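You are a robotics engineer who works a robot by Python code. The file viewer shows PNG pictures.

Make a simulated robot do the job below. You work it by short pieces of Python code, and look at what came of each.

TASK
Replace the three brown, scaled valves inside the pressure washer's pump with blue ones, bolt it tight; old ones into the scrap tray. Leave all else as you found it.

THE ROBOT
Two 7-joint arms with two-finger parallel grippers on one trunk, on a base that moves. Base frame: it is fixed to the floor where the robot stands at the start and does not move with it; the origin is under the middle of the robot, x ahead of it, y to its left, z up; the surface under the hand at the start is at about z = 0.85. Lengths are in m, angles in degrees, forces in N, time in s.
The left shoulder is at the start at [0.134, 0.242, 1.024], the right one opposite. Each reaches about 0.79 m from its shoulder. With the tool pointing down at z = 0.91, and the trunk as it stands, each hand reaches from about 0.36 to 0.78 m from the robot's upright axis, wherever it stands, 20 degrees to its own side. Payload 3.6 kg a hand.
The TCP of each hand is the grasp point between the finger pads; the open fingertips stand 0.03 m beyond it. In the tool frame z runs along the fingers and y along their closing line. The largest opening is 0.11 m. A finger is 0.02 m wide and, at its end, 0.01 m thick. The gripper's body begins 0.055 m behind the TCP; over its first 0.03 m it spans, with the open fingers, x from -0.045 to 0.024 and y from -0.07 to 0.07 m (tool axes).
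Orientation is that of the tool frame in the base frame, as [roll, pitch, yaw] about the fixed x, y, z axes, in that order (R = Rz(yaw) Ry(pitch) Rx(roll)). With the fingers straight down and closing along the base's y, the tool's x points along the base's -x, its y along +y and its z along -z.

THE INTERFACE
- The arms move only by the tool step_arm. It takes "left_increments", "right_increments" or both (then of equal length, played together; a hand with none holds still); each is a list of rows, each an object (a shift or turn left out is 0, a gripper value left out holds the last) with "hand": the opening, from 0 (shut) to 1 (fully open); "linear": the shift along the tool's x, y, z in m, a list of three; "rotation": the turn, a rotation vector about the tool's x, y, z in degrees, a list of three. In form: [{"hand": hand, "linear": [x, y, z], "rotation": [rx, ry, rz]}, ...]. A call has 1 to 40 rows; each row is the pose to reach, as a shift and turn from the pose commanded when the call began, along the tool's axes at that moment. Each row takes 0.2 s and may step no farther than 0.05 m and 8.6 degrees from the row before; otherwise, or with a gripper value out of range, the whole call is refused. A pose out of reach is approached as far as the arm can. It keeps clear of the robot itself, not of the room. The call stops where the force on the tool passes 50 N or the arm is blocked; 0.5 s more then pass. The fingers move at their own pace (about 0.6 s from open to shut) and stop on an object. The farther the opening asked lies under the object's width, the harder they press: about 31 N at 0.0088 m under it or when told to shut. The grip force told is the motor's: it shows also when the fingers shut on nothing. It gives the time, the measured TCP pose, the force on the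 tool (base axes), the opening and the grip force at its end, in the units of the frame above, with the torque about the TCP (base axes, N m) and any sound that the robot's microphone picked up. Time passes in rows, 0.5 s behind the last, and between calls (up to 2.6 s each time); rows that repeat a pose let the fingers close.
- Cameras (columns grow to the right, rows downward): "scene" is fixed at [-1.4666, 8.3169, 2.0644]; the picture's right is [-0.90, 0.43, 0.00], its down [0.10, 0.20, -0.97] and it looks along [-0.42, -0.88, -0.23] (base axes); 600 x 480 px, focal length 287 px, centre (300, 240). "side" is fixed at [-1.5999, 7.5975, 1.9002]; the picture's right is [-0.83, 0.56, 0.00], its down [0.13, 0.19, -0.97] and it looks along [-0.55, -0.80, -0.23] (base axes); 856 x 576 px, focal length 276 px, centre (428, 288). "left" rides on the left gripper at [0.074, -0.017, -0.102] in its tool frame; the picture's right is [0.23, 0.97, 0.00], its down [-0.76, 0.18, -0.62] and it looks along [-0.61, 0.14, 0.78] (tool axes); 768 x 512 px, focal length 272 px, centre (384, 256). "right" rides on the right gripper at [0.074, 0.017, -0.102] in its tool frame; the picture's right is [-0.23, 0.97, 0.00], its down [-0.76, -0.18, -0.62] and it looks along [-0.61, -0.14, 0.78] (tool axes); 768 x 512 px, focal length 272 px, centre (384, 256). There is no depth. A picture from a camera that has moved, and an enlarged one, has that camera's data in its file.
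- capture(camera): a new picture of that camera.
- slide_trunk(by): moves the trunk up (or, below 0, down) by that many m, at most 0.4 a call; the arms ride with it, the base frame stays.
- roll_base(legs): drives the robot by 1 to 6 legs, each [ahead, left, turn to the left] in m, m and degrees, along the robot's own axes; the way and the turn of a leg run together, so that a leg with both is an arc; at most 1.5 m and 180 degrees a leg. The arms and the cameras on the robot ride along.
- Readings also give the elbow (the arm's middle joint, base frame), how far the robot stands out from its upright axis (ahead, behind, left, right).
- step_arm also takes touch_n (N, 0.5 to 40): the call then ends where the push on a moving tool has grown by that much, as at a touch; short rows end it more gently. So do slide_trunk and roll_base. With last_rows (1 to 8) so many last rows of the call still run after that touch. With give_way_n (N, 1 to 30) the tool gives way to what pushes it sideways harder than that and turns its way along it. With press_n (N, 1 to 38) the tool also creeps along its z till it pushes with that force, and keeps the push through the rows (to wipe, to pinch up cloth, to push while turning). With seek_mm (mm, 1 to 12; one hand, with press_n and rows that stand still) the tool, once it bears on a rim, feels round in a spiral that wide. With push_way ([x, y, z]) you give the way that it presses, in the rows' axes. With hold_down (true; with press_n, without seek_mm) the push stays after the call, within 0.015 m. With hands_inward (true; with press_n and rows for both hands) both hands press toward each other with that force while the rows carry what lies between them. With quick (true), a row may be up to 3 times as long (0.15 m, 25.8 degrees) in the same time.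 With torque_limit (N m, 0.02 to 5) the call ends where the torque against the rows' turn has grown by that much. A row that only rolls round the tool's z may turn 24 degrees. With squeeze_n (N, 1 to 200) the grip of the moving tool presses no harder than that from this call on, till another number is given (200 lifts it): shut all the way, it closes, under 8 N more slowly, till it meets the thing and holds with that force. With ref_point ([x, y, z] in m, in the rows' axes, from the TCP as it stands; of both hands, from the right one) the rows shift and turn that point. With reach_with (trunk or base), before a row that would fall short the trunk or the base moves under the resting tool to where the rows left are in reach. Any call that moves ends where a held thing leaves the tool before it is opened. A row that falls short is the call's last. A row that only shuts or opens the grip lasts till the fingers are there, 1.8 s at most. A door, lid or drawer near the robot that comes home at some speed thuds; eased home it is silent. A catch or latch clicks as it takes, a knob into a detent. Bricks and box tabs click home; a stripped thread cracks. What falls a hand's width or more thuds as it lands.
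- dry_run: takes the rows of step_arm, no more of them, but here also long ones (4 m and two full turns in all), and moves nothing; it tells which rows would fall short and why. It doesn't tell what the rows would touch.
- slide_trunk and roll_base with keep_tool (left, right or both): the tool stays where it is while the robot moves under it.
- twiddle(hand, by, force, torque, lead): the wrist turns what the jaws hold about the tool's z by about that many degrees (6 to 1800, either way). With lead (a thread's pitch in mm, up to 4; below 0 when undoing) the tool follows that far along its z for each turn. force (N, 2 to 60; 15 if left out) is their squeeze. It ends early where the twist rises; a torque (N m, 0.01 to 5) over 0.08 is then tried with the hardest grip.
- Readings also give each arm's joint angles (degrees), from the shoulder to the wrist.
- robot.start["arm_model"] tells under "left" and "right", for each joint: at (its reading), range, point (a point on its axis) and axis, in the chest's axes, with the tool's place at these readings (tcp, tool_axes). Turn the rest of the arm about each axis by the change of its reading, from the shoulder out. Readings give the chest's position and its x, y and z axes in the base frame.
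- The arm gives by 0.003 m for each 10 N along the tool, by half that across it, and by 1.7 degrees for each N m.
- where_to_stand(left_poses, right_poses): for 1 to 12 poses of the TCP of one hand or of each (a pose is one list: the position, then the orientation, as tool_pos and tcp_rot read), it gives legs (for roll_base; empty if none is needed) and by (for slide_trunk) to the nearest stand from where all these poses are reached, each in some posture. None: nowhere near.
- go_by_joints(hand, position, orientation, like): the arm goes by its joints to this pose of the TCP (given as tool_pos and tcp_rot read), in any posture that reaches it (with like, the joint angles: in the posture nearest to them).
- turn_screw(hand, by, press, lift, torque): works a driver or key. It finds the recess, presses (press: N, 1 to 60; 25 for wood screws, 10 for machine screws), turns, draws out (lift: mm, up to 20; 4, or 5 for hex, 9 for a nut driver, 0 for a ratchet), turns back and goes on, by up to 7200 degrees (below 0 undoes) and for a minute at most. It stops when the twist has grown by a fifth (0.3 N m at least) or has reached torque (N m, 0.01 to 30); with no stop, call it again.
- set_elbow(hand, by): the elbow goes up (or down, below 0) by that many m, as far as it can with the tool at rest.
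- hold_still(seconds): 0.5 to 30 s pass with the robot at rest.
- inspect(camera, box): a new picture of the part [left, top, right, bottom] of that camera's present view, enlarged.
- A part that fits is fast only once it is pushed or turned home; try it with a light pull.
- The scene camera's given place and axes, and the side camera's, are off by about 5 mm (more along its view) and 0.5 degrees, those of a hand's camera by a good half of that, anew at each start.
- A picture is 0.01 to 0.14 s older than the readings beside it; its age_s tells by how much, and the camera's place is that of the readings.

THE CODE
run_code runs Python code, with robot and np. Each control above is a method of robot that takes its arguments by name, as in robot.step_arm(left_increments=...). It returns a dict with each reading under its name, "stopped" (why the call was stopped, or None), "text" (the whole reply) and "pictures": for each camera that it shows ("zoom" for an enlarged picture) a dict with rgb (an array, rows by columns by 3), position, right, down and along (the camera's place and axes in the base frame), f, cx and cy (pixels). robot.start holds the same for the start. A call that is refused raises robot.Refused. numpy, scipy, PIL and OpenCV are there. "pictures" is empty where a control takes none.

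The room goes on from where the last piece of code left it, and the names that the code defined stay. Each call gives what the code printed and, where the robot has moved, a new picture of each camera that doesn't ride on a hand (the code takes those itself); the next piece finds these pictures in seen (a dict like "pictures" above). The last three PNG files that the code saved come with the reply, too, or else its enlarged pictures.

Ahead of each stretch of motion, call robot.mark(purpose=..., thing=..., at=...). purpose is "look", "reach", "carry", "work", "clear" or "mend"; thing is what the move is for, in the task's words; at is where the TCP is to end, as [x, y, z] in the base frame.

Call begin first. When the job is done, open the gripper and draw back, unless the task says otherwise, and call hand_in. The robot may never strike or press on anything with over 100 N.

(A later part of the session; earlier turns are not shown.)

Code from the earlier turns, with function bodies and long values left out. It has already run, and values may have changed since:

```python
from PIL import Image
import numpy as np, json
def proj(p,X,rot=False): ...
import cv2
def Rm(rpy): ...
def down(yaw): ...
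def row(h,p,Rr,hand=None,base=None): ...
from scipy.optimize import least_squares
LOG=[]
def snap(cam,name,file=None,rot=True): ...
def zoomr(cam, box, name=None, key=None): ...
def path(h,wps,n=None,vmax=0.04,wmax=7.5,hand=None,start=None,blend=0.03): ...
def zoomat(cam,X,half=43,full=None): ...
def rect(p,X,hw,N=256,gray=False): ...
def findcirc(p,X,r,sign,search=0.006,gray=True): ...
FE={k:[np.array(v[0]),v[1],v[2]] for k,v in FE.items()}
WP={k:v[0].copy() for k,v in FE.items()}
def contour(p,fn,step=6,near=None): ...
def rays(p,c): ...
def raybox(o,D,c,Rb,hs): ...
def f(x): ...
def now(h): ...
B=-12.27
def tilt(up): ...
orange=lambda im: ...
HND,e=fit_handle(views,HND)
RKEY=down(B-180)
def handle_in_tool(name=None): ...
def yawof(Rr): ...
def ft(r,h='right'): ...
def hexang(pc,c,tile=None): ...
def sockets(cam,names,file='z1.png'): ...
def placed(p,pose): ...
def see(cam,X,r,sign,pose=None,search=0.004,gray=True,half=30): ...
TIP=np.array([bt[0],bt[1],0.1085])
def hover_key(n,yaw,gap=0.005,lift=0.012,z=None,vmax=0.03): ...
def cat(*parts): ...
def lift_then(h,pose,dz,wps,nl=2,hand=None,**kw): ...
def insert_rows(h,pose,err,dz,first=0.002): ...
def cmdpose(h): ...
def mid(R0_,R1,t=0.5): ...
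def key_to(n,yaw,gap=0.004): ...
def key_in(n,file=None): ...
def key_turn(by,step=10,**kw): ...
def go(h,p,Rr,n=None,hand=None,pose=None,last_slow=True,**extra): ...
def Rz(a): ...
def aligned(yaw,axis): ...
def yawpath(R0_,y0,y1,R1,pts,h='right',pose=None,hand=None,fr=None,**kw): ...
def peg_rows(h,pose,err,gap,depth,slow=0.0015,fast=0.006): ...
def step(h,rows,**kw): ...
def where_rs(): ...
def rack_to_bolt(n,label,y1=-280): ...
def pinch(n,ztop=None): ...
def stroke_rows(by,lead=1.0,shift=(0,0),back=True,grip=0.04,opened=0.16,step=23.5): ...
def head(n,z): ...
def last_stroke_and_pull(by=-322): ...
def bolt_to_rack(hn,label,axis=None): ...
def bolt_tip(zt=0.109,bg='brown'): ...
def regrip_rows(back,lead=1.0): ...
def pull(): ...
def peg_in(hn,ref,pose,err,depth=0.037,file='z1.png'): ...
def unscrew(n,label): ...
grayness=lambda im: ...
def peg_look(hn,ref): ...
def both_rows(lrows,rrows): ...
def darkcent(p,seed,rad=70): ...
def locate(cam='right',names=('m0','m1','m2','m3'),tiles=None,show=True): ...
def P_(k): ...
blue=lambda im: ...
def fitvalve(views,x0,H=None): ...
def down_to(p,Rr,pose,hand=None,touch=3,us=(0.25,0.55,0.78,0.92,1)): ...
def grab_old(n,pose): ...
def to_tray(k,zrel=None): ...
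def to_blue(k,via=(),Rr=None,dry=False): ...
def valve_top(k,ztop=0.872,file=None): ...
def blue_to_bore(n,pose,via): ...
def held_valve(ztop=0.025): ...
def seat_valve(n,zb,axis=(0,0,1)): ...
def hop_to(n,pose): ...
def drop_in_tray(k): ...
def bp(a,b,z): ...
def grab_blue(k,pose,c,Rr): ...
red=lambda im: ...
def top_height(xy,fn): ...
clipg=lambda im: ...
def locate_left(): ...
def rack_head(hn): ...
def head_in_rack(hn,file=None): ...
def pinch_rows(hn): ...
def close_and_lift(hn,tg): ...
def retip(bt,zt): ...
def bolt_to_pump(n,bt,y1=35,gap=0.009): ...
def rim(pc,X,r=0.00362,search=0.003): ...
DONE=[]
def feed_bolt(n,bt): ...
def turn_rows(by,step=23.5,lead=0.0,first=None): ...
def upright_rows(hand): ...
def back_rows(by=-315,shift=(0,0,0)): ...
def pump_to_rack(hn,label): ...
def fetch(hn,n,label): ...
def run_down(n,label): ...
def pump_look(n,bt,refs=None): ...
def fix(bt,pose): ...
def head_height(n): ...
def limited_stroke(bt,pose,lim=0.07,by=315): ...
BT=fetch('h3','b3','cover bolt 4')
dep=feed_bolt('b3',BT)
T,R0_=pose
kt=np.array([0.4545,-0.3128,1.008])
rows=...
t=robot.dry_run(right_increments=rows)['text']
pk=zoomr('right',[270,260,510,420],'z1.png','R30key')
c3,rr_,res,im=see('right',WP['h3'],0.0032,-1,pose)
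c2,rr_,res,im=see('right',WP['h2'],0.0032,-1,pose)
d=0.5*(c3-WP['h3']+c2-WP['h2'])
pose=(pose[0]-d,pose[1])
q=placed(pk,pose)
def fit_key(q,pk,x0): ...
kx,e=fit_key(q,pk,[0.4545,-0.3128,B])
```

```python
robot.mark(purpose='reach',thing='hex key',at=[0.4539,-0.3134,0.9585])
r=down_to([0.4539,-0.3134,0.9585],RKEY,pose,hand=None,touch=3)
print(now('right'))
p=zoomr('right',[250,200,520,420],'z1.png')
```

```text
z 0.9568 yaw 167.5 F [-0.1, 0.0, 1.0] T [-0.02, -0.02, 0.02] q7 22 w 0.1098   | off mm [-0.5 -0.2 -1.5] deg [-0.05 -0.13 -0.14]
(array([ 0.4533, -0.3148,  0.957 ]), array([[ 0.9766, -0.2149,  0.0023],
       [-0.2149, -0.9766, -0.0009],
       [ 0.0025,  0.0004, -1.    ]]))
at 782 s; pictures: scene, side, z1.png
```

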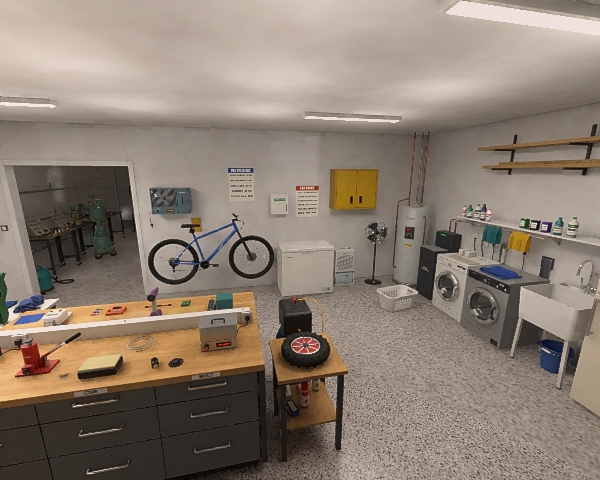

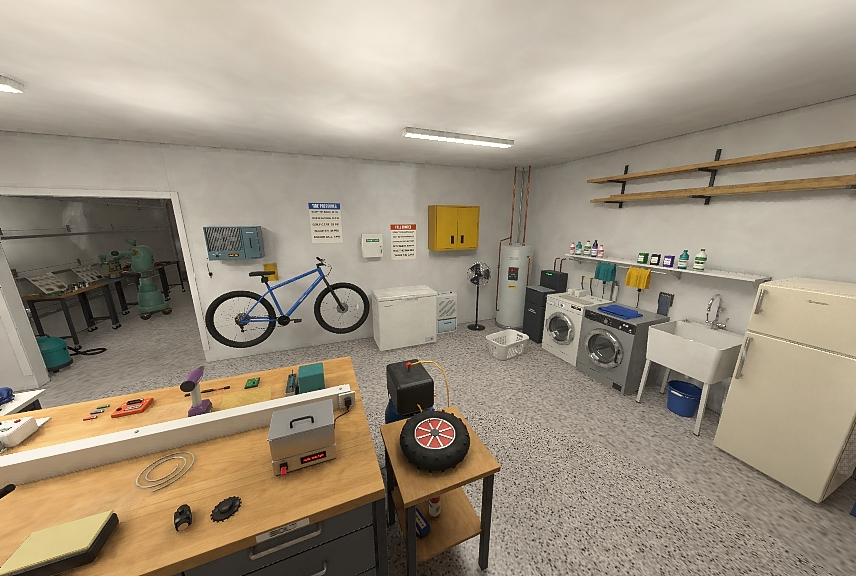

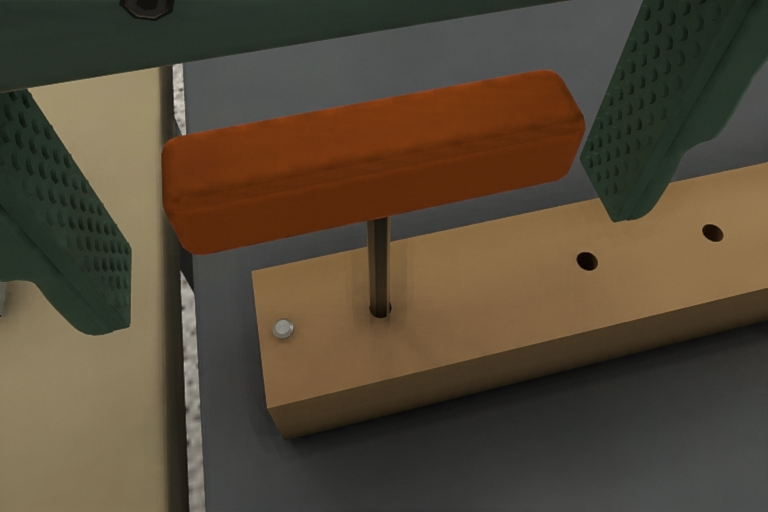

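```python
pose=now('right'); T,R0_=pose
rr=row('right',T+[0.0005,0.0002,0.0012],R0_,0.0,base=pose)
r=step('right',[rr]*3,squeeze_n=200)
print(r['right_grip_width'], r.get('right_grip_force'), now('right'))
p=zoomr('right',[250,200,520,420],'z1.png')
```

```text
z 0.9579 yaw 167.5 F [-0.4, -0.6, 0.1] T [0.0, -0.02, -0.01] q7 22 w 0.0795   | off mm [-0.2  0.8 -0.4] deg [ 0.04  0.11 -0.01]
0.0795 30.3 (array([ 0.4536, -0.3138,  0.9578]), array([[ 0.9766, -0.2151,  0.0004],
       [-0.2151, -0.9766, -0.0003],
       [ 0.0005,  0.0002, -1.    ]]))
at 783 s; pictures: scene, side, z1.png
```

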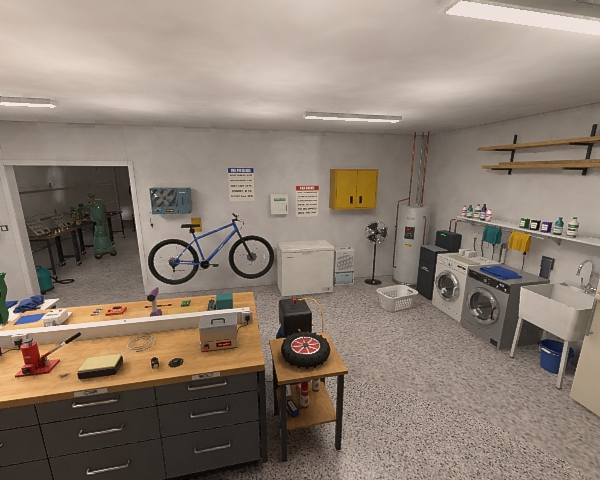

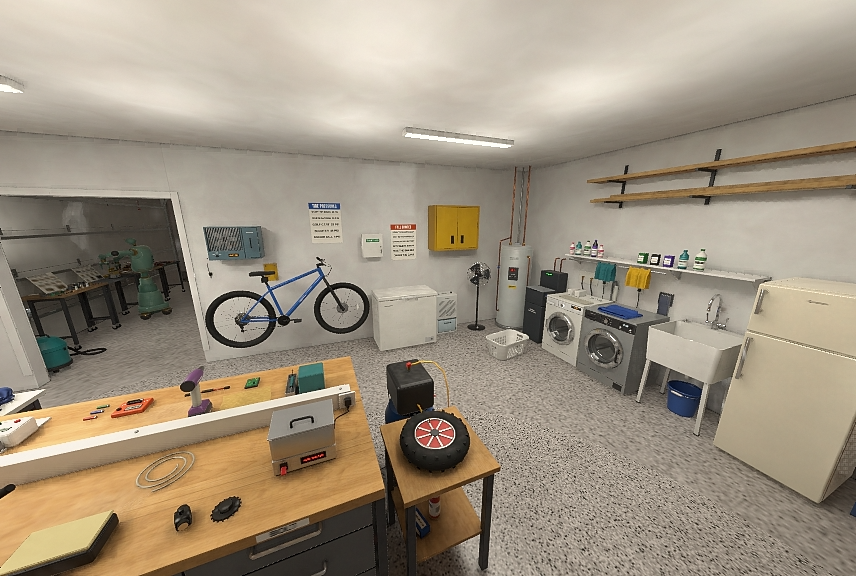

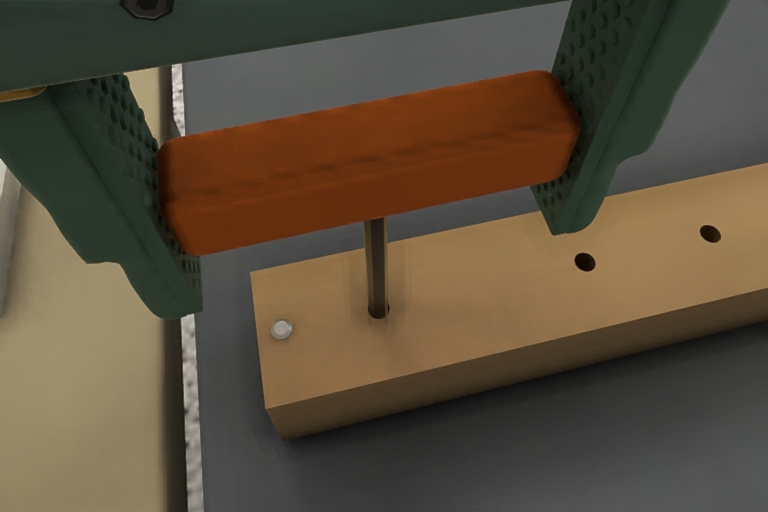

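```python
print({k:FE[k] for k in ['b0','b1','b2','b3']})
try:
    so=sockets('left',['b0','b1','b2','b3'])
except Exception as e: print('ERR',e)
snap('left','tmp','l.png')
```

```text
{'b0': [array([0.4153, 0.0582, 0.9979]), 0.005, 1], 'b1': [array([0.3802, 0.0659, 0.9979]), 0.005, 1], 'b2': [array([0.4036, 0.1731, 0.998 ]), 0.005, 1], 'b3': [array([0.4387, 0.1654, 0.9979]), 0.005, 1]}
at 783 s; pictures: l.png
```

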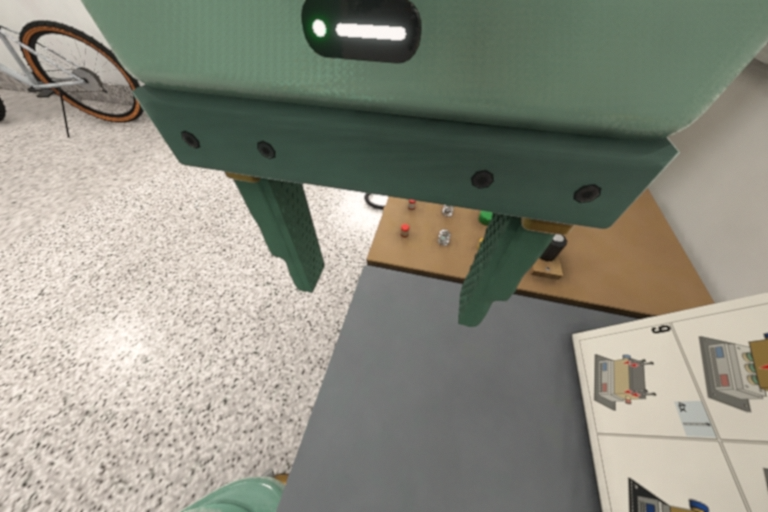

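```python
pose=now('right'); Rr=down(-150)
tgt=WP['b0']+[0,0,0.011]-Rr@TIP
robot.mark(purpose='carry',thing='hex key to the first cover bolt',at=tgt.tolist())
rows=lift_then('right',pose,0.06,[(np.array([0.445,-0.22,1.125]),mid(pose[1],Rr,0.35)),(np.array([0.42,0.0,1.128]),mid(pose[1],Rr,0.9)),(tgt,Rr)],nl=4)
print(len(rows)); print(robot.dry_run(right_increments=rows)['text'])
r=step('right',rows)
print(now('right'))
so=sockets('right',['b0','b1','b2','b3'],'z1.png')
p=zoomr('right',[347,330,419,378],'z2.png')
snap('right','tmp','r.png')
```

```text
17
every row is in reach
z 1.1172 yaw -149.9 F [0.0, 0.5, 0.0] T [0.02, -0.02, 0.02] q7 28 w 0.0795   | off mm [-2.1 -1.1 -0.8] deg [-0.35  0.08  0.1 ]
(array([0.4118, 0.0576, 1.1171]), array([[ 0.8652,  0.5015, -0.0014],
       [ 0.5015, -0.8651, -0.0061],
       [-0.0043,  0.0046, -1.    ]]))
b0 [0.4148 0.0575 0.9979] corner 11 af 5.1 q 2.24 r 4.84
b1 [0.3797 0.0652 0.9979] corner 14 af 5.2 q 1.96 r 4.85
b2 [0.4031 0.1724 0.998 ] corner 30 af 5.1 q 1.97 r 4.83
b3 [0.4382 0.1647 0.9979] corner 13 af 5.1 q 2.05 r 4.84
at 787 s; pictures: scene, side, z1.png, z2.png, r.png
```

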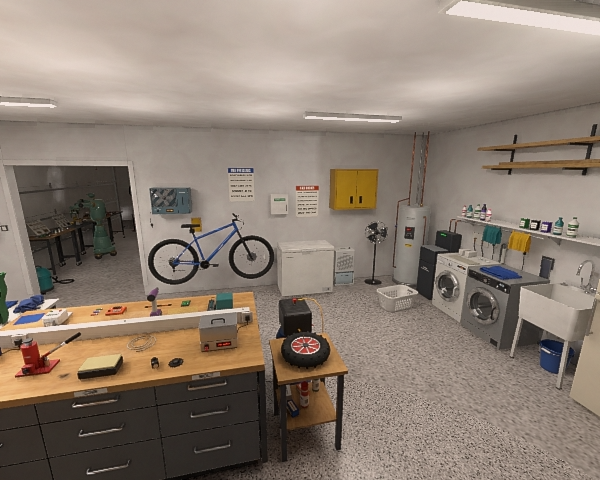

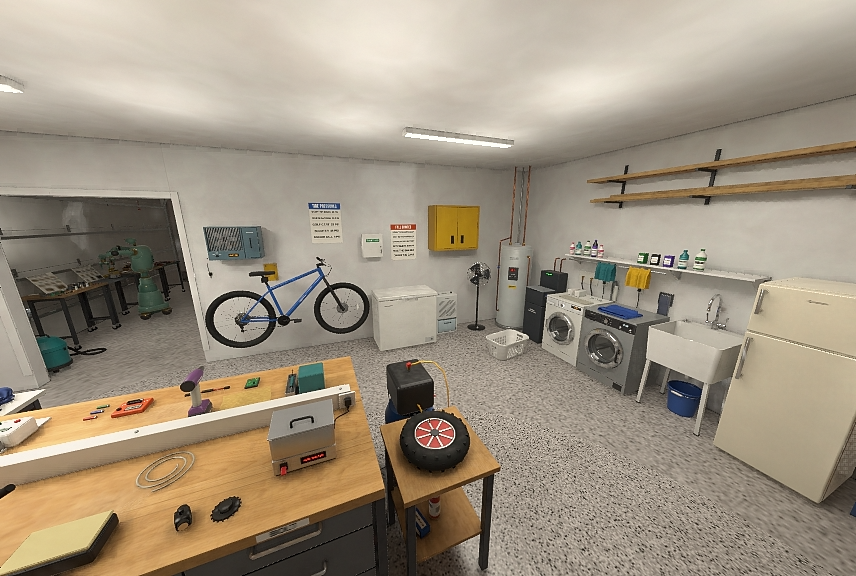

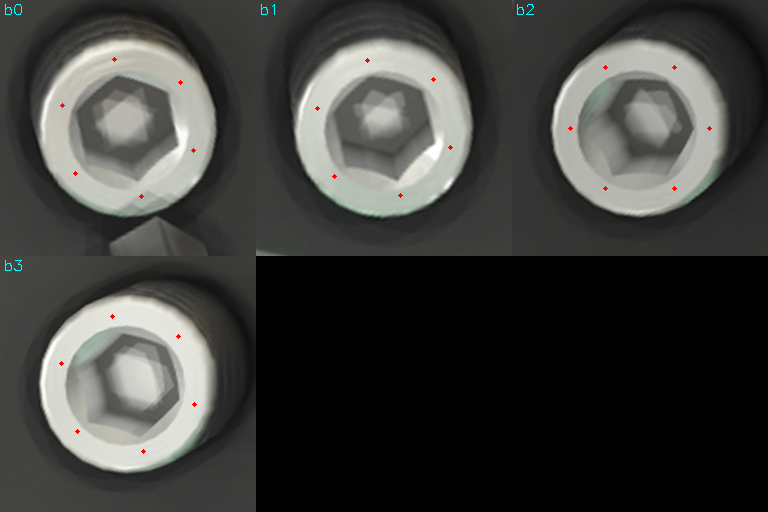

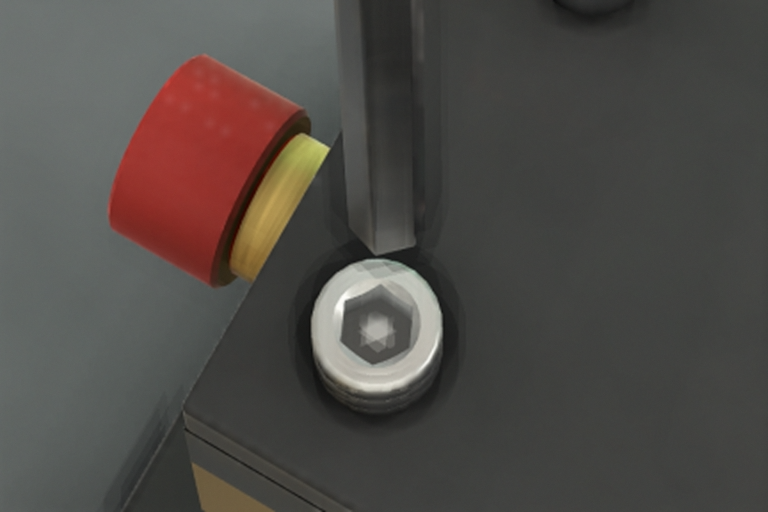

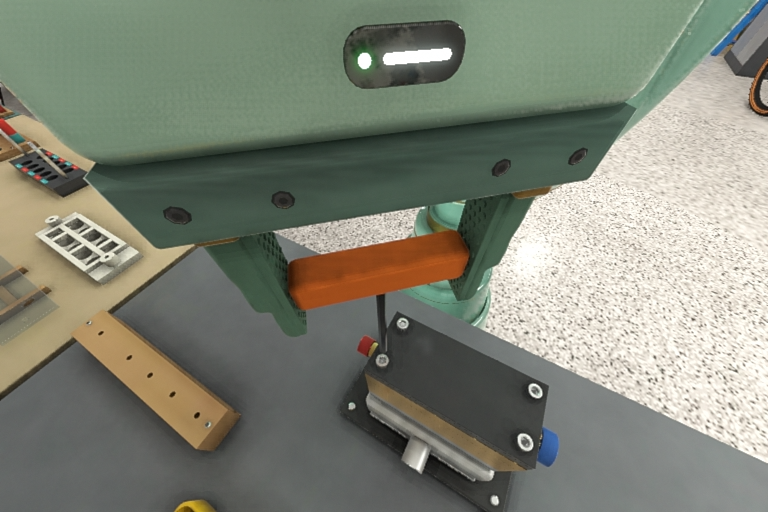

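```python
pose=now('right'); p=zoomr('right',[347,330,419,378]); pc=placed(p,pose)
def hexpix(tip,rad=0.00285,a0=30):
    out=[]
    for k in range(6):
        a=np.radians(a0+60*k); X=pose[0]+pose[1]@(tip+rad*np.array([np.cos(a),np.sin(a),0]))
        u,v=proj(pc,X); H,W=np.asarray(p['rgb']).shape[:2]; out.append((W-u,H-v))
    return np.array(out)
print(hexpix(TIP)); 
u,v=proj(pc,pose[0]+pose[1]@TIP); print('old tip centre',768-u,512-v)
obs=np.array([[350,228],[377,254.5],[415.5,246.5]])
from scipy.optimize import least_squares
for zz in (0.108,0.1085,0.109):
    def res(x):
        hp=hexpix(np.array([x[0],x[1],zz]),x[2],30+x[3])
        d=np.linalg.norm(hp[:,None]-obs[None],axis=2); i=d.argmin(0)
        return (hp[i]-obs).ravel()
    s=least_squares(res,[0.0,0.0005,0.00285,0.0],x_scale=[1e-3,1e-3,1e-3,5]); print(zz,s.x*[1e3,1e3,1e3,1],np.round(s.fun,1))
im=np.ascontiguousarray(np.asarray(Image.fromarray(np.asarray(p['rgb']).astype(np.uint8)).rotate(180)))
im=np.clip(im.astype(float)*1.8,0,255).astype(np.uint8)
crop=cv2.resize(im[150:330,280:480],None,fx=4,fy=4,interpolation=cv2.INTER_CUBIC)
for (u,v) in hexpix(TIP): cv2.circle(crop,(int((u-280)*4),int((v-150)*4)),3,(255,0,0),-1)
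Image.fromarray(crop).save('z1.png')
```

```text
[[354.3656 283.3845]
 [327.6377 254.2322]
 [339.5524 216.5007]
 [377.722  207.5948]
 [404.4944 236.1685]
 [393.056  274.2242]]
old tip centre 366.1382180796344 245.18336673677823
0.108 [-0.27   -0.7991  2.8124 -0.8773] [ 0.2 -0.6  0.2  1.1 -0.4 -0.5]
0.1085 [-0.4418 -0.8359  2.8191 -0.8773] [ 0.2 -0.6  0.2  1.1 -0.4 -0.5]
0.109 [-0.6136 -0.8727  2.8258 -0.8772] [ 0.2 -0.6  0.2  1.1 -0.4 -0.5]
at 787 s; pictures: z1.png
```

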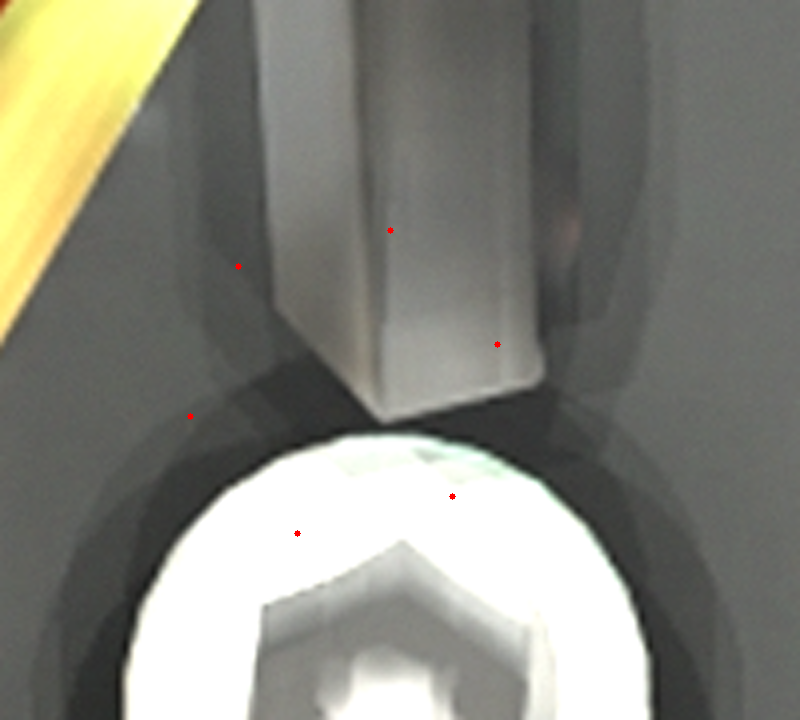

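```python
TIP=np.array([-0.0003,-0.0008,0.1082])
pose=now('right'); c,rr_,res,im=see('right',WP['b0'],0.0049,1,pose)
Rr=down(-139); tgt=np.r_[c[:2],WP['b0'][2]+0.0035]-Rr@TIP
robot.mark(purpose='work',thing='cover bolt 1: set the key in and tighten',at=(tgt-[0,0,0.007]).tolist())
T,R0_=pose
rows=[row('right',T+(tgt-T)*u,mid(R0_,Rr,u),base=pose) for u in (0.4,0.8,1)]
r=step('right',rows)
d=key_in('b0','z1.png')
```

```text
z 1.1102 yaw -139.0 F [1.0, 0.1, 0.0] T [-0.02, -0.01, -0.01] q7 17 w 0.0795   | off mm [1.8 0.2 0.4] deg [-0.06  0.08 -0.  ]
err mm [-1.0882 -0.327  -3.9289] r 4.91 0.06
z 1.1027 yaw -139.1 F [-0.8, -1.1, -1.0] T [-0.15, 0.16, -0.02] q7 17 w 0.0795 stopped in row 6 (right hand): the force on the tool changed by as much as was asked; the commanded pose now lies on the row's line, as far along as the tool got 
tip depth mm 2.6592100341370495
at 790 s; pictures: scene, side, z1.png
```

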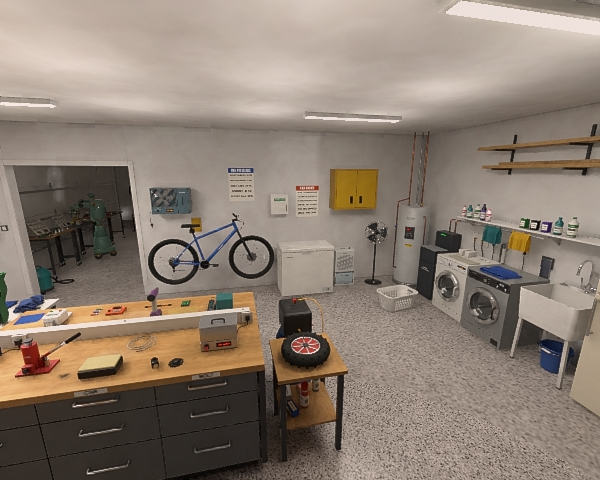

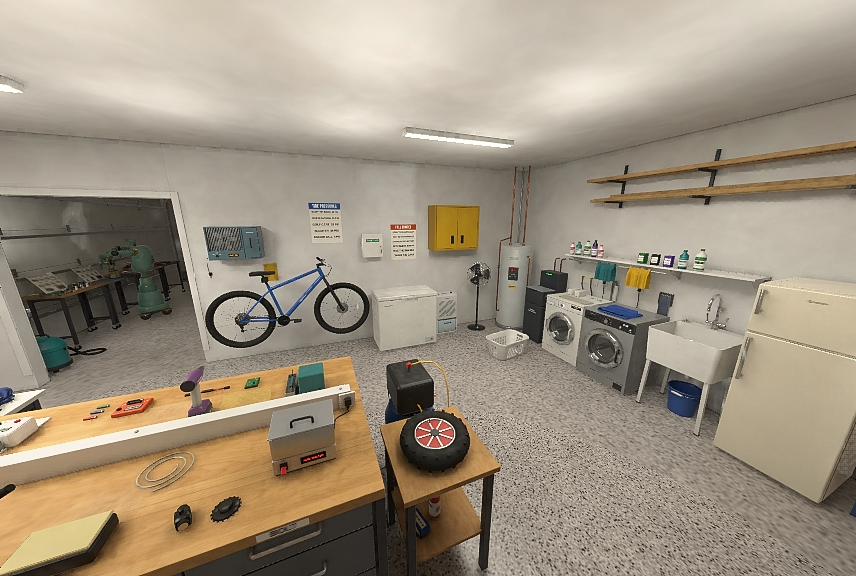

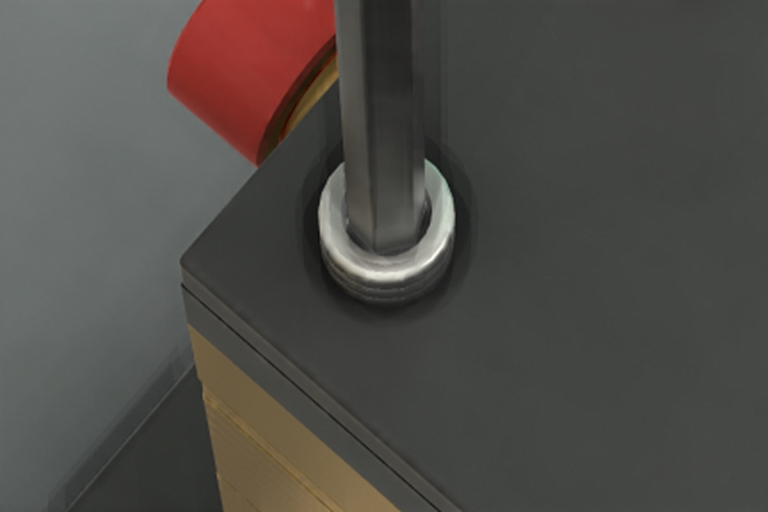

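```python
r=key_turn(45,step=1.5,torque_limit=0.3); print(r['text'])
p=zoomr('right',[347,330,419,378],'z1.png')
so=sockets('right',['b0'],'z2.png')
```

```text
z 1.1051 yaw 176.4 F [0.6, -0.1, -1.4] T [0.01, -0.03, 0.01] q7 61 w 0.0795  
clock: 796.1
left_tool_pos: [0.4192, 0.4278, 1.0876]
left_tcp_rot: [-179.8, 0.0, -101.9]
left_contact_force: [0.2, 0.2, 0.1]
left_wrist_torque: [-0.04, -0.02, -0.02]
left_grip_width: 0.0769
left_grip_force: 0.0
left_joint angles: [106.2, 66.5, -113.6, 115.4, -117.8, 92.2, -81.5]
left_elbow: [0.208, 0.615, 1.3429]
right_tool_pos: [0.4157, 0.0586, 1.1051]
right_tcp_rot: [-179.9, -0.1, -3.6]
right_contact_force: [0.6, -0.1, -1.4]
right_wrist_torque: [0.01, -0.03, 0.01]
right_grip_width: 0.0795
right_grip_force: 30.7
right_joint angles: [101.4, 19.6, -103.7, 106.0, -113.0, 92.4, 61.1]
right_elbow: [0.3594, -0.2192, 1.3536]
right joints allow a turn about the tool's z of: [140.0, -230.0]
trunk travel left (down, up): [-0.434, 0.329]
robot x, y, heading: [0.0209, 0.1015, -0.3]
stands out: [0.495, 0.294, 0.59, 0.38]
chest position: [0.0407, 0.1007, 1.3187]
chest axes: [[0.9985, -0.0001, -0.055], [0.0001, 1.0, -0.0004], [0.055, 0.0004, 0.9985]]
stops so far: 1, the hardest at 69 N
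b0 [0.4156 0.0598 0.9979] corner 55 af 5.6 q 1.70 r 4.86
at 796 s; pictures: scene, side, z1.png, z2.png
```

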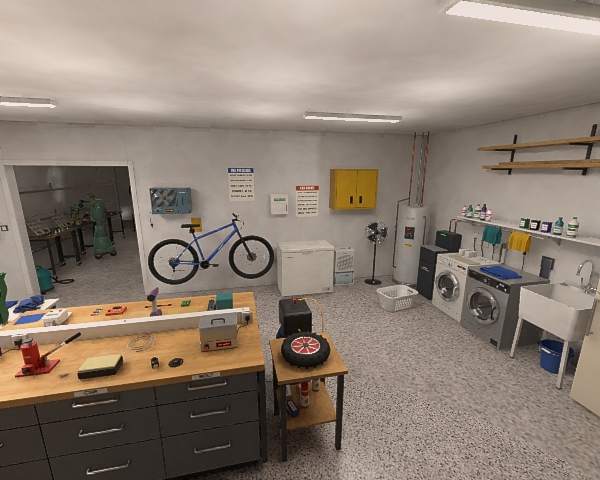

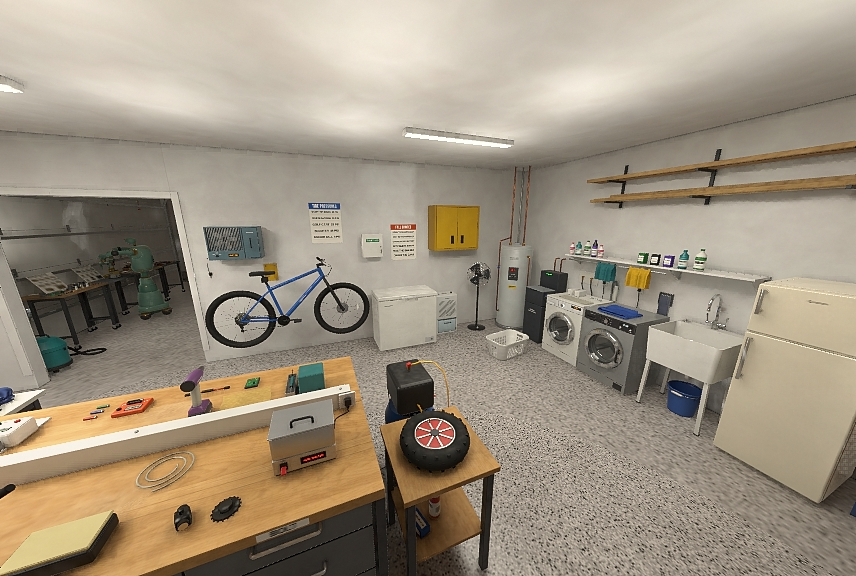

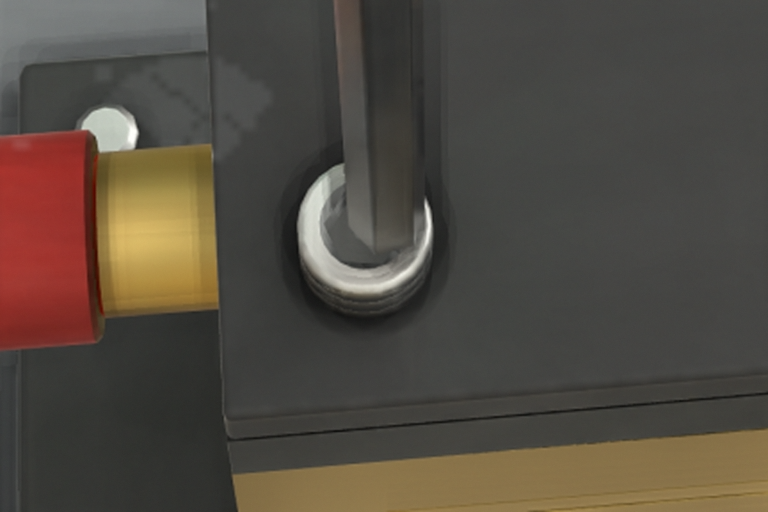

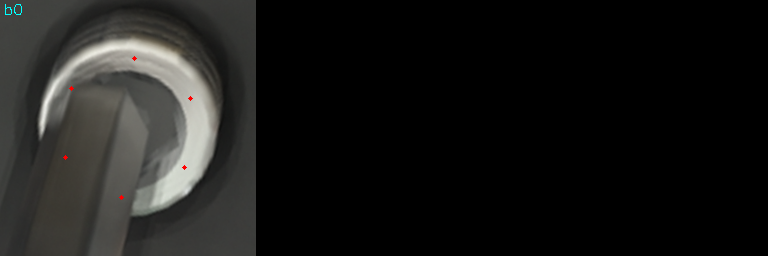

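```python
for i,l in enumerate(LOG):
    if 'right_tool_pos' in l and 0.078<l['right_grip_width']<0.081:
        print(i,l['clock'],l['right_tool_pos'],'yaw %.1f'%yawof(Rm(l['right_tcp_rot'])),l['right_tcp_rot'][:2],l['right_contact_force'],l['right_wrist_torque'],(l.get('stopped') or '')[:70])
pose=now('right'); p=zoomr('right',[359,338,407,370]); 
im=np.ascontiguousarray(np.asarray(Image.fromarray(np.asarray(p['rgb']).astype(np.uint8)).rotate(180)))
im=(255*(im/255.)**0.6).astype(np.uint8); Image.fromarray(im).save('z1.png')
c,rr_,res,im=see('right',WP['b0'],0.0049,1,pose); tip=pose[0]+pose[1]@TIP; print(c,tip,(c-tip)*1e3)
```

```text
4 14.2 [0.457, -0.3135, 0.9597] yaw 167.5 [179.3, 1.5] [-0.1, 0.9, 1.7] [0.11, -0.01, -0.06] 
5 17.8 [0.4149, 0.0583, 1.1207] yaw 167.5 [-179.9, -0.2] [0.0, -0.3, 0.4] [0.0, 0.01, 0.01] 
6 18.6 [0.4167, 0.0605, 1.1126] yaw 168.0 [-179.8, -0.3] [-0.6, -0.4, -0.1] [0.02, 0.0, 0.0] 
7 81.2 [0.4188, 0.0594, 1.1035] yaw 175.7 [179.7, 1.5] [0.1, -0.4, -2.5] [-0.05, 0.02, 0.07] the bit has found no recess
8 82.1 [0.4154, 0.0592, 1.1036] yaw 178.9 [179.7, -0.2] [0.3, -1.4, 1.5] [-0.11, -0.03, 0.0] 
9 82.7 [0.4146, 0.0586, 1.1029] yaw -178.9 [-179.8, 0.0] [0.0, 0.2, -1.1] [-0.03, -0.06, 0.01] 
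10 83.1 [0.4144, 0.0588, 1.1026] yaw -176.4 [-179.8, 0.0] [1.5, -0.5, 0.7] [-0.06, -0.03, 0.02] 
11 83.5 [0.4142, 0.0591, 1.1027] yaw -173.7 [180.0, -0.1] [-0.4, -0.1, -0.7] [-0.07, -0.1, 0.04] 
12 84.2 [0.4147, 0.0598, 1.1027] yaw -171.0 [179.8, 0.2] [-0.2, -0.8, -1.5] [-0.12, -0.05, -0.01] 
13 84.9 [0.4148, 0.0595, 1.103] yaw -168.8 [179.9, 0.1] [0.9, -1.6, -1.3] [-0.2, -0.12, -0.01] 
14 85.3 [0.4144, 0.0599, 1.1028] yaw -166.3 [179.6, 0.1] [0.6, -1.5, 0.2] [-0.14, -0.09, 0.03] 
15 85.7 [0.4153, 0.0569, 1.1032] yaw -163.9 [-179.7, 0.2] [0.2, -0.8, -0.7] [-0.05, -0.04, -0.01] 
16 86.1 [0.4151, 0.0574, 1.1032] yaw -161.5 [-179.9, 0.1] [0.2, -0.8, -1.6] [-0.08, -0.08, 0.02] 
17 86.6 [0.4141, 0.0595, 1.103] yaw -159.3 [179.9, 0.2] [-0.2, -1.2, -1.4] [-0.12, -0.02, -0.09] 
18 87.1 [0.4135, 0.0587, 1.1039] yaw -156.7 [-179.9, -0.1] [0.6, 0.1, -1.8] [-0.03, -0.01, -0.14] 
19 87.6 [0.4135, 0.0587, 1.1039] yaw -154.3 [-179.9, -0.1] [1.2, -1.7, -2.1] [-0.08, -0.06, -0.15] 
20 88.0 [0.4135, 0.0589, 1.1039] yaw -151.6 [-180.0, 0.0] [0.3, -0.5, -0.6] [-0.03, -0.05, -0.14] 
21 89.7 [0.414, 0.0578, 1.1029] yaw -121.2 [-180.0, -0.3] [0.5, -0.3, -1.2] [-0.02, -0.1, 0.01] 
22 91.9 [0.3781, 0.0665, 1.1112] yaw -162.5 [179.8, 0.3] [0.1, 0.2, 0.1] [0.01, -0.01, 0.05] 
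23 93.7 [0.3813, 0.0681, 1.108] yaw -162.4 [179.8, 0.3] [-0.1, 0.3, -0.2] [-0.03, 0.01, -0.01] stopped in row 6 (right hand): the force on the tool changed by as muc
24 111.0 [0.3809, 0.0644, 1.1035] yaw -163.0 [-180.0, -0.1] [0.4, 0.3, 5.9] [0.13, -0.09, 0.03] 
25 111.5 [0.3784, 0.0666, 1.1036] yaw -155.3 [179.8, -0.2] [1.6, 2.5, 6.3] [0.22, -0.16, -0.05] 
26 112.0 [0.3787, 0.0669, 1.1036] yaw -152.4 [179.9, 0.1] [0.5, 1.2, 6.9] [0.04, -0.11, -0.04] 
27 112.5 [0.3779, 0.0662, 1.1036] yaw -149.7 [179.9, -0.4] [1.2, 1.9, 7.5] [0.16, -0.19, -0.05] 
28 113.0 [0.3783, 0.0661, 1.1036] yaw -146.9 [179.9, -0.2] [2.3, -0.4, 6.9] [0.09, -0.2, -0.1] 
29 113.5 [0.3798, 0.0655, 1.1028] yaw -143.7 [180.0, -0.3] [2.9, 1.7, 7.0] [0.15, -0.28, -0.06] 
30 113.9 [0.3796, 0.0657, 1.1028] yaw -140.9 [179.8, -0.3] [1.9, 0.7, 5.6] [0.18, -0.16, -0.08] 
31 114.4 [0.3795, 0.0654, 1.1028] yaw -137.7 [179.8, -0.3] [1.3, 2.0, 5.5] [0.23, -0.18, -0.01] 
32 114.9 [0.3782, 0.0647, 1.1024] yaw -134.8 [-179.6, -0.3] [1.1, 2.1, 6.3] [0.22, -0.1, 0.03] 
33 115.3 [0.3779, 0.0647, 1.1024] yaw -131.4 [-179.9, -0.5] [1.8, 1.6, 5.3] [0.18, -0.13, 0.0] 
34 115.9 [0.3776, 0.0654, 1.1045] yaw -128.4 [179.9, -0.3] [2.2, 1.9, 5.7] [0.19, -0.14, -0.02] 
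35 116.5 [0.3774, 0.0659, 1.1045] yaw -125.5 [179.5, -0.2] [2.4, -0.6, 6.0] [0.01, -0.24, -0.01] 
36 117.1 [0.3787, 0.0661, 1.1033] yaw -122.5 [179.7, 0.2] [1.8, 1.0, 6.7] [0.02, -0.23, 0.02] 
37 117.5 [0.3799, 0.0643, 1.1028] yaw -119.6 [-179.8, -0.2] [1.3, 1.4, 6.0] [0.15, -0.16, -0.03] 
38 117.9 [0.3795, 0.0644, 1.1028] yaw -116.7 [179.9, -0.3] [1.1, 2.0, 5.9] [0.22, -0.2, -0.03] 
39 120.2 [0.4029, 0.1723, 1.1102] yaw -162.0 [-179.9, 0.0] [0.2, 0.0, -0.4] [0.01, 0.0, 0.01] 
40 122.2 [0.4034, 0.1735, 1.1032] yaw -161.9 [-180.0, 0.0] [-0.2, -0.1, -1.0] [-0.04, 0.01, 0.02] stopped in row 6 (right hand): the force on the tool changed by as muc
41 124.1 [0.4031, 0.1731, 1.1026] yaw -106.7 [179.8, 0.4] [2.1, -1.9, -1.9] [-0.24, -0.19, -0.02] 
42 126.8 [0.4388, 0.1664, 1.1132] yaw -162.8 [179.9, -0.2] [0.2, 0.5, -0.6] [0.0, 0.0, -0.01] 
43 128.7 [0.4373, 0.1651, 1.1036] yaw -162.7 [179.8, -0.2] [1.1, -0.1, 3.2] [0.09, -0.08, -0.01] 
44 130.4 [0.4377, 0.1642, 1.1034] yaw -107.9 [180.0, -0.4] [0.0, 0.2, 3.9] [0.08, -0.04, -0.01] 
45 134.1 [0.4532, -0.3118, 1.0045] yaw 168.0 [179.5, -0.1] [-0.6, 0.5, -0.3] [-0.02, 0.0, 0.0] 
46 135.7 [0.456, -0.3116, 0.994] yaw 168.1 [179.6, -0.2] [0.5, 0.1, -0.6] [0.0, -0.05, 0.02] stopped in row 5 (right hand): the force on the tool changed by as muc
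47 138.9 [0.4519, -0.3134, 0.9873] yaw 167.9 [180.0, -0.3] [0.9, 1.0, -0.8] [0.07, -0.12, -0.02] 
48 140.8 [0.4536, -0.3123, 0.9592] yaw 167.9 [179.5, -0.3] [0.0, -0.9, 1.5] [0.0, -0.01, -0.03] 
220 783.1 [0.4547, -0.3139, 0.9579] yaw 167.5 [-180.0, -0.1] [-0.4, -0.6, 0.1] [0.0, -0.02, -0.01] 
221 787.0 [0.4122, 0.0576, 1.1172] yaw -149.9 [179.8, 0.2] [0.0, 0.5, 0.0] [0.02, -0.02, 0.02] 
222 787.9 [0.4179, 0.057, 1.1102] yaw -139.0 [180.0, 0.1] [1.0, 0.1, 0.0] [-0.02, -0.01, -0.01] 
223 789.7 [0.4154, 0.0585, 1.1027] yaw -139.1 [180.0, 0.5] [-0.8, -1.1, -1.0] [-0.15, 0.16, -0.02] stopped in row 6 (right hand): the force on the tool changed by as muc
224 796.1 [0.4157, 0.0586, 1.1051] yaw 176.4 [-179.9, -0.1] [0.6, -0.1, -1.4] [0.01, -0.03, 0.01] 
[0.4158 0.0588 0.9979] [0.4157 0.0606 0.9976] [ 0.1304 -1.7849  0.3053]
at 796 s; pictures: z1.png
```

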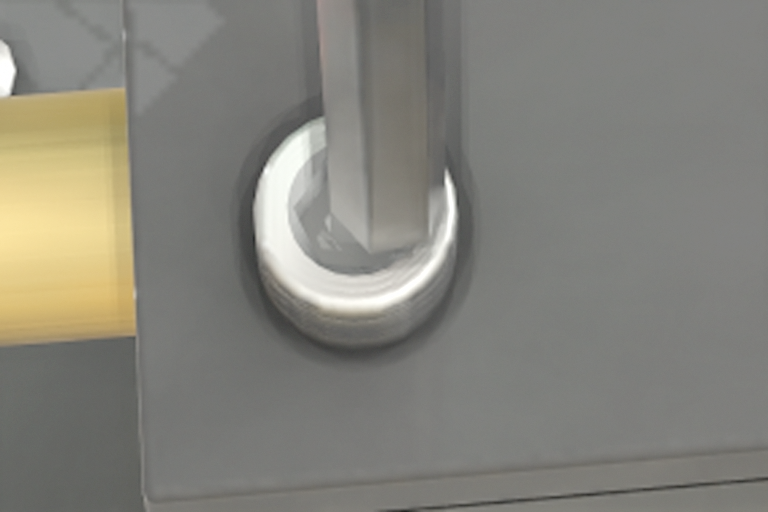

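```python
pose=now('right'); p=zoomat('right',WP['b0'],half=16); pc=placed(p,pose)
c,rr_,res,sc=findcirc(pc,WP['b0'],0.0049,1,0.003)
im=rect(pc,c,0.006,600); im=np.ascontiguousarray((255*(np.clip(im,0,255)/255.)**0.7).astype(np.uint8))
for a in range(0,360,10):
    an=np.radians(a); q=lambda r_:(int(300-np.sin(an)*r_/0.006*300),int(300-np.cos(an)*r_/0.006*300))
    cv2.line(im,q(0.0036),q(0.004),(255,0,0),1)
    if a%30==0: cv2.putText(im,str(a),q(0.0044),0,0.45,(0,0,255),1)
Image.fromarray(im).save('z1.png'); print(c)
```

```text
[0.4158 0.0588 0.9979]
at 796 s; pictures: z1.png
```

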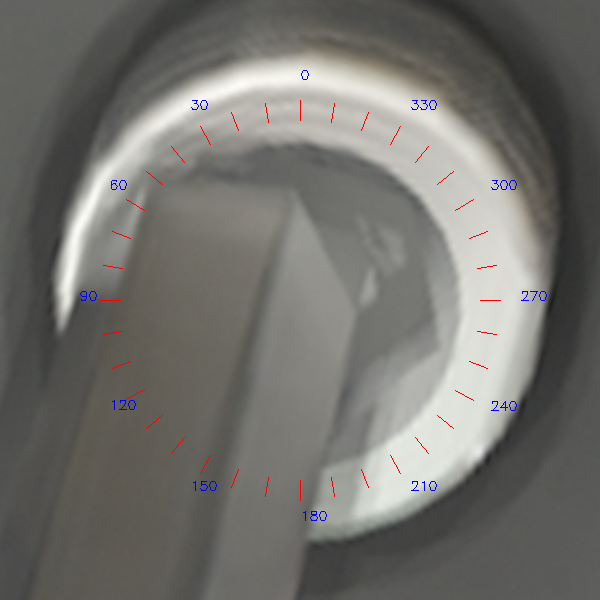

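```python
pose=now('right'); T,R0_=pose; Rr=down(161); tgt=np.r_[c[:2],WP['b0'][2]+0.0025]-Rr@TIP
robot.mark(purpose='mend',thing='hex key back into cover bolt 1',at=(tgt-[0,0,0.006]).tolist())
rows=[row('right',T+(tgt-T)*np.array([u,u,min(1,2*u)]),mid(R0_,Rr,u),base=pose) for u in (0.4,0.8,1)]
r=step('right',rows)
d=key_in('b0','z1.png')
```

```text
z 1.1096 yaw 160.8 F [0.1, -0.1, -1.1] T [0.01, 0.02, 0.02] q7 75 w 0.0795   | off mm [ 0.3 -0.7  0.6] deg [-0.07  0.49 -0.17]
err mm [ 0.2648  0.1002 -3.1409] r 4.9 0.02
z 1.1020 yaw 161.0 F [-1.3, 0.1, 1.4] T [0.04, 0.11, 0.02] q7 75 w 0.0795 stopped in row 6 (right hand): the force on the tool changed by as much as was asked; the commanded pose now lies on the row's line, as far along as the tool got 
tip depth mm 3.683253321396629
at 799 s; pictures: scene, side, z1.png
```

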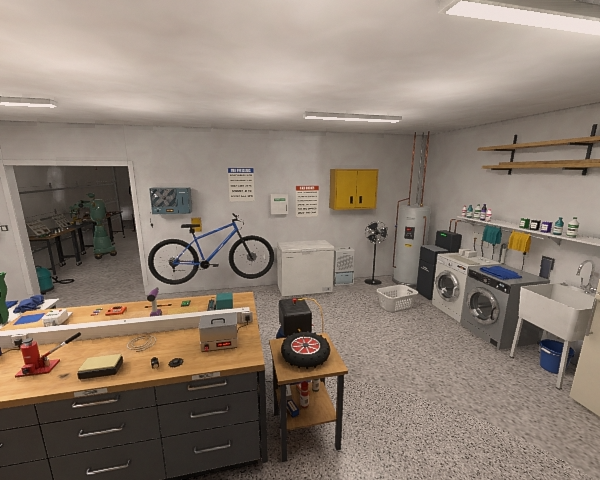

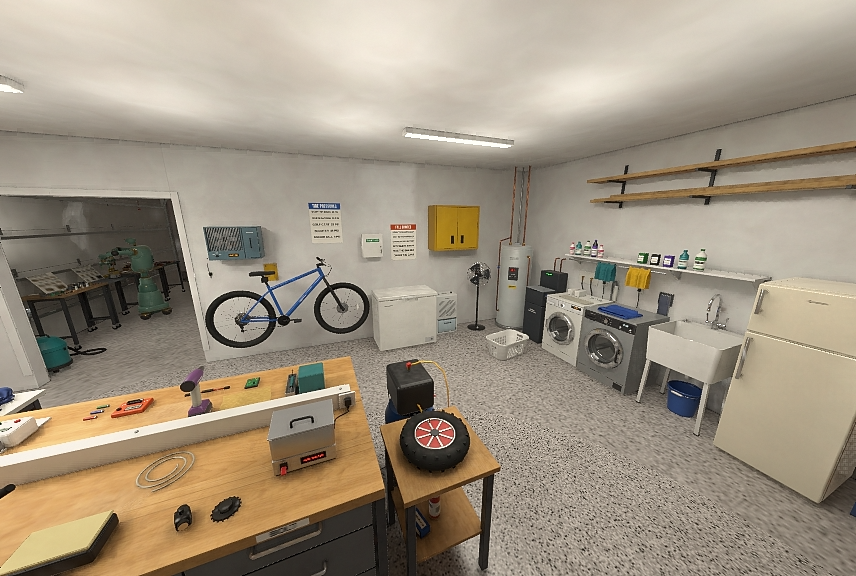

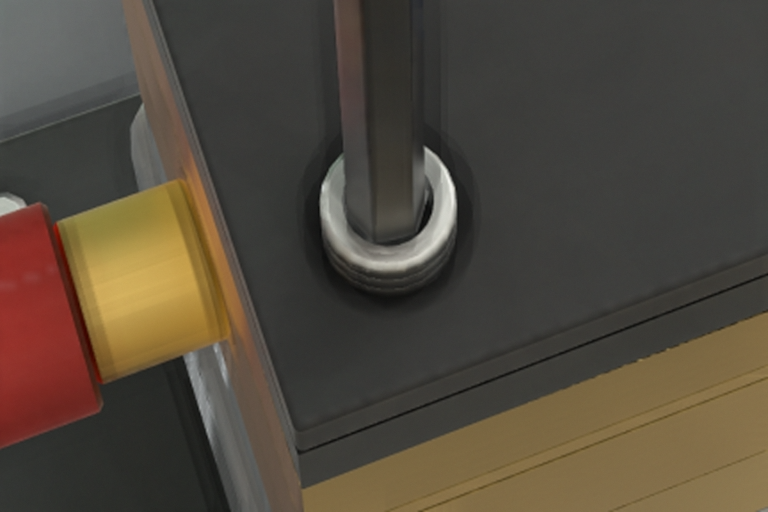

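```python
robot.mark(purpose='work',thing='tighten cover bolt 1',at=now('right')[0].tolist())
r=key_turn(24,step=1.5,torque_limit=0.3,press_n=10); print(r['text'].split('\n')[0:3])
pose=now('right'); print('depth',(WP['b0'][2]-(pose[0]+pose[1]@TIP)[2])*1e3)
p=zoomr('right',[347,330,419,378],'z1.png')
```

```text
z 1.1014 yaw 137.3 F [-1.4, 0.9, 10.9] T [0.01, 0.14, 0.2] q7 98 w 0.0795  
['clock: 803.7', 'left_tool_pos: [0.4187, 0.4278, 1.0867]', 'left_tcp_rot: [-179.7, 0.0, -101.9]']
depth 4.399010653230784
at 804 s; pictures: scene, side, z1.png
```

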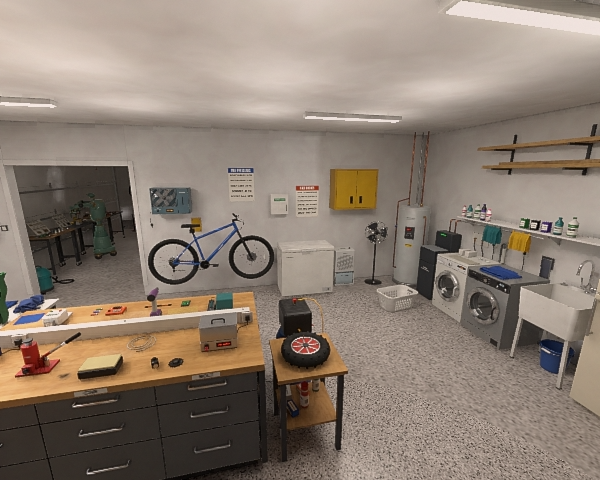

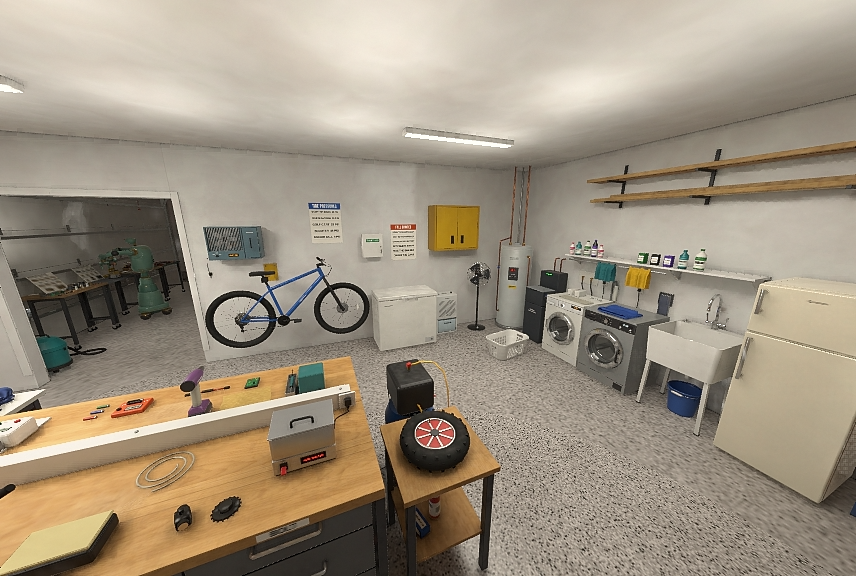

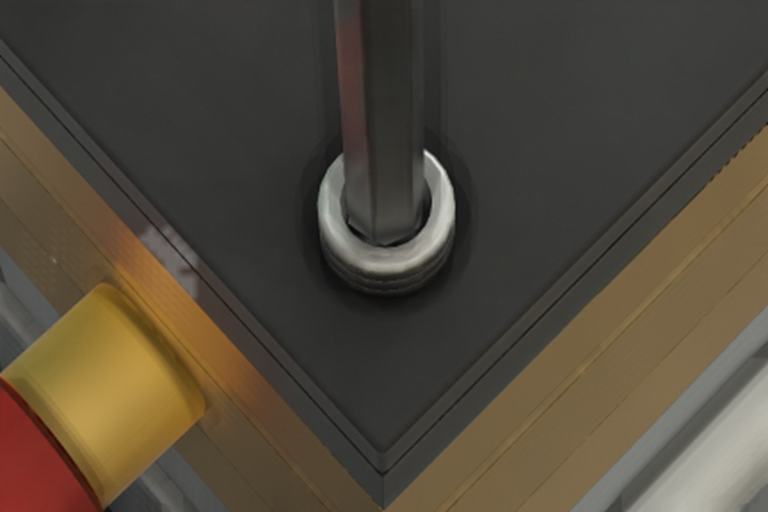

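```python
r=key_turn(24,step=1.5,torque_limit=0.17,press_n=10)
pose=now('right'); print('depth',(WP['b0'][2]-(pose[0]+pose[1]@TIP)[2])*1e3)
p=zoomr('right',[347,330,419,378],'z1.png'); snap('right','tmp','r.png')
```

```text
z 1.1026 yaw 120.3 F [-0.9, 0.4, 0.9] T [-0.09, -0.07, 0.11] q7 114 w 0.0795 stopped in row 13 (right hand): the torque grew by the amount asked; the commanded pose is now the measured one 
depth 4.000343417954522
at 808 s; pictures: scene, side, z1.png, r.png
```

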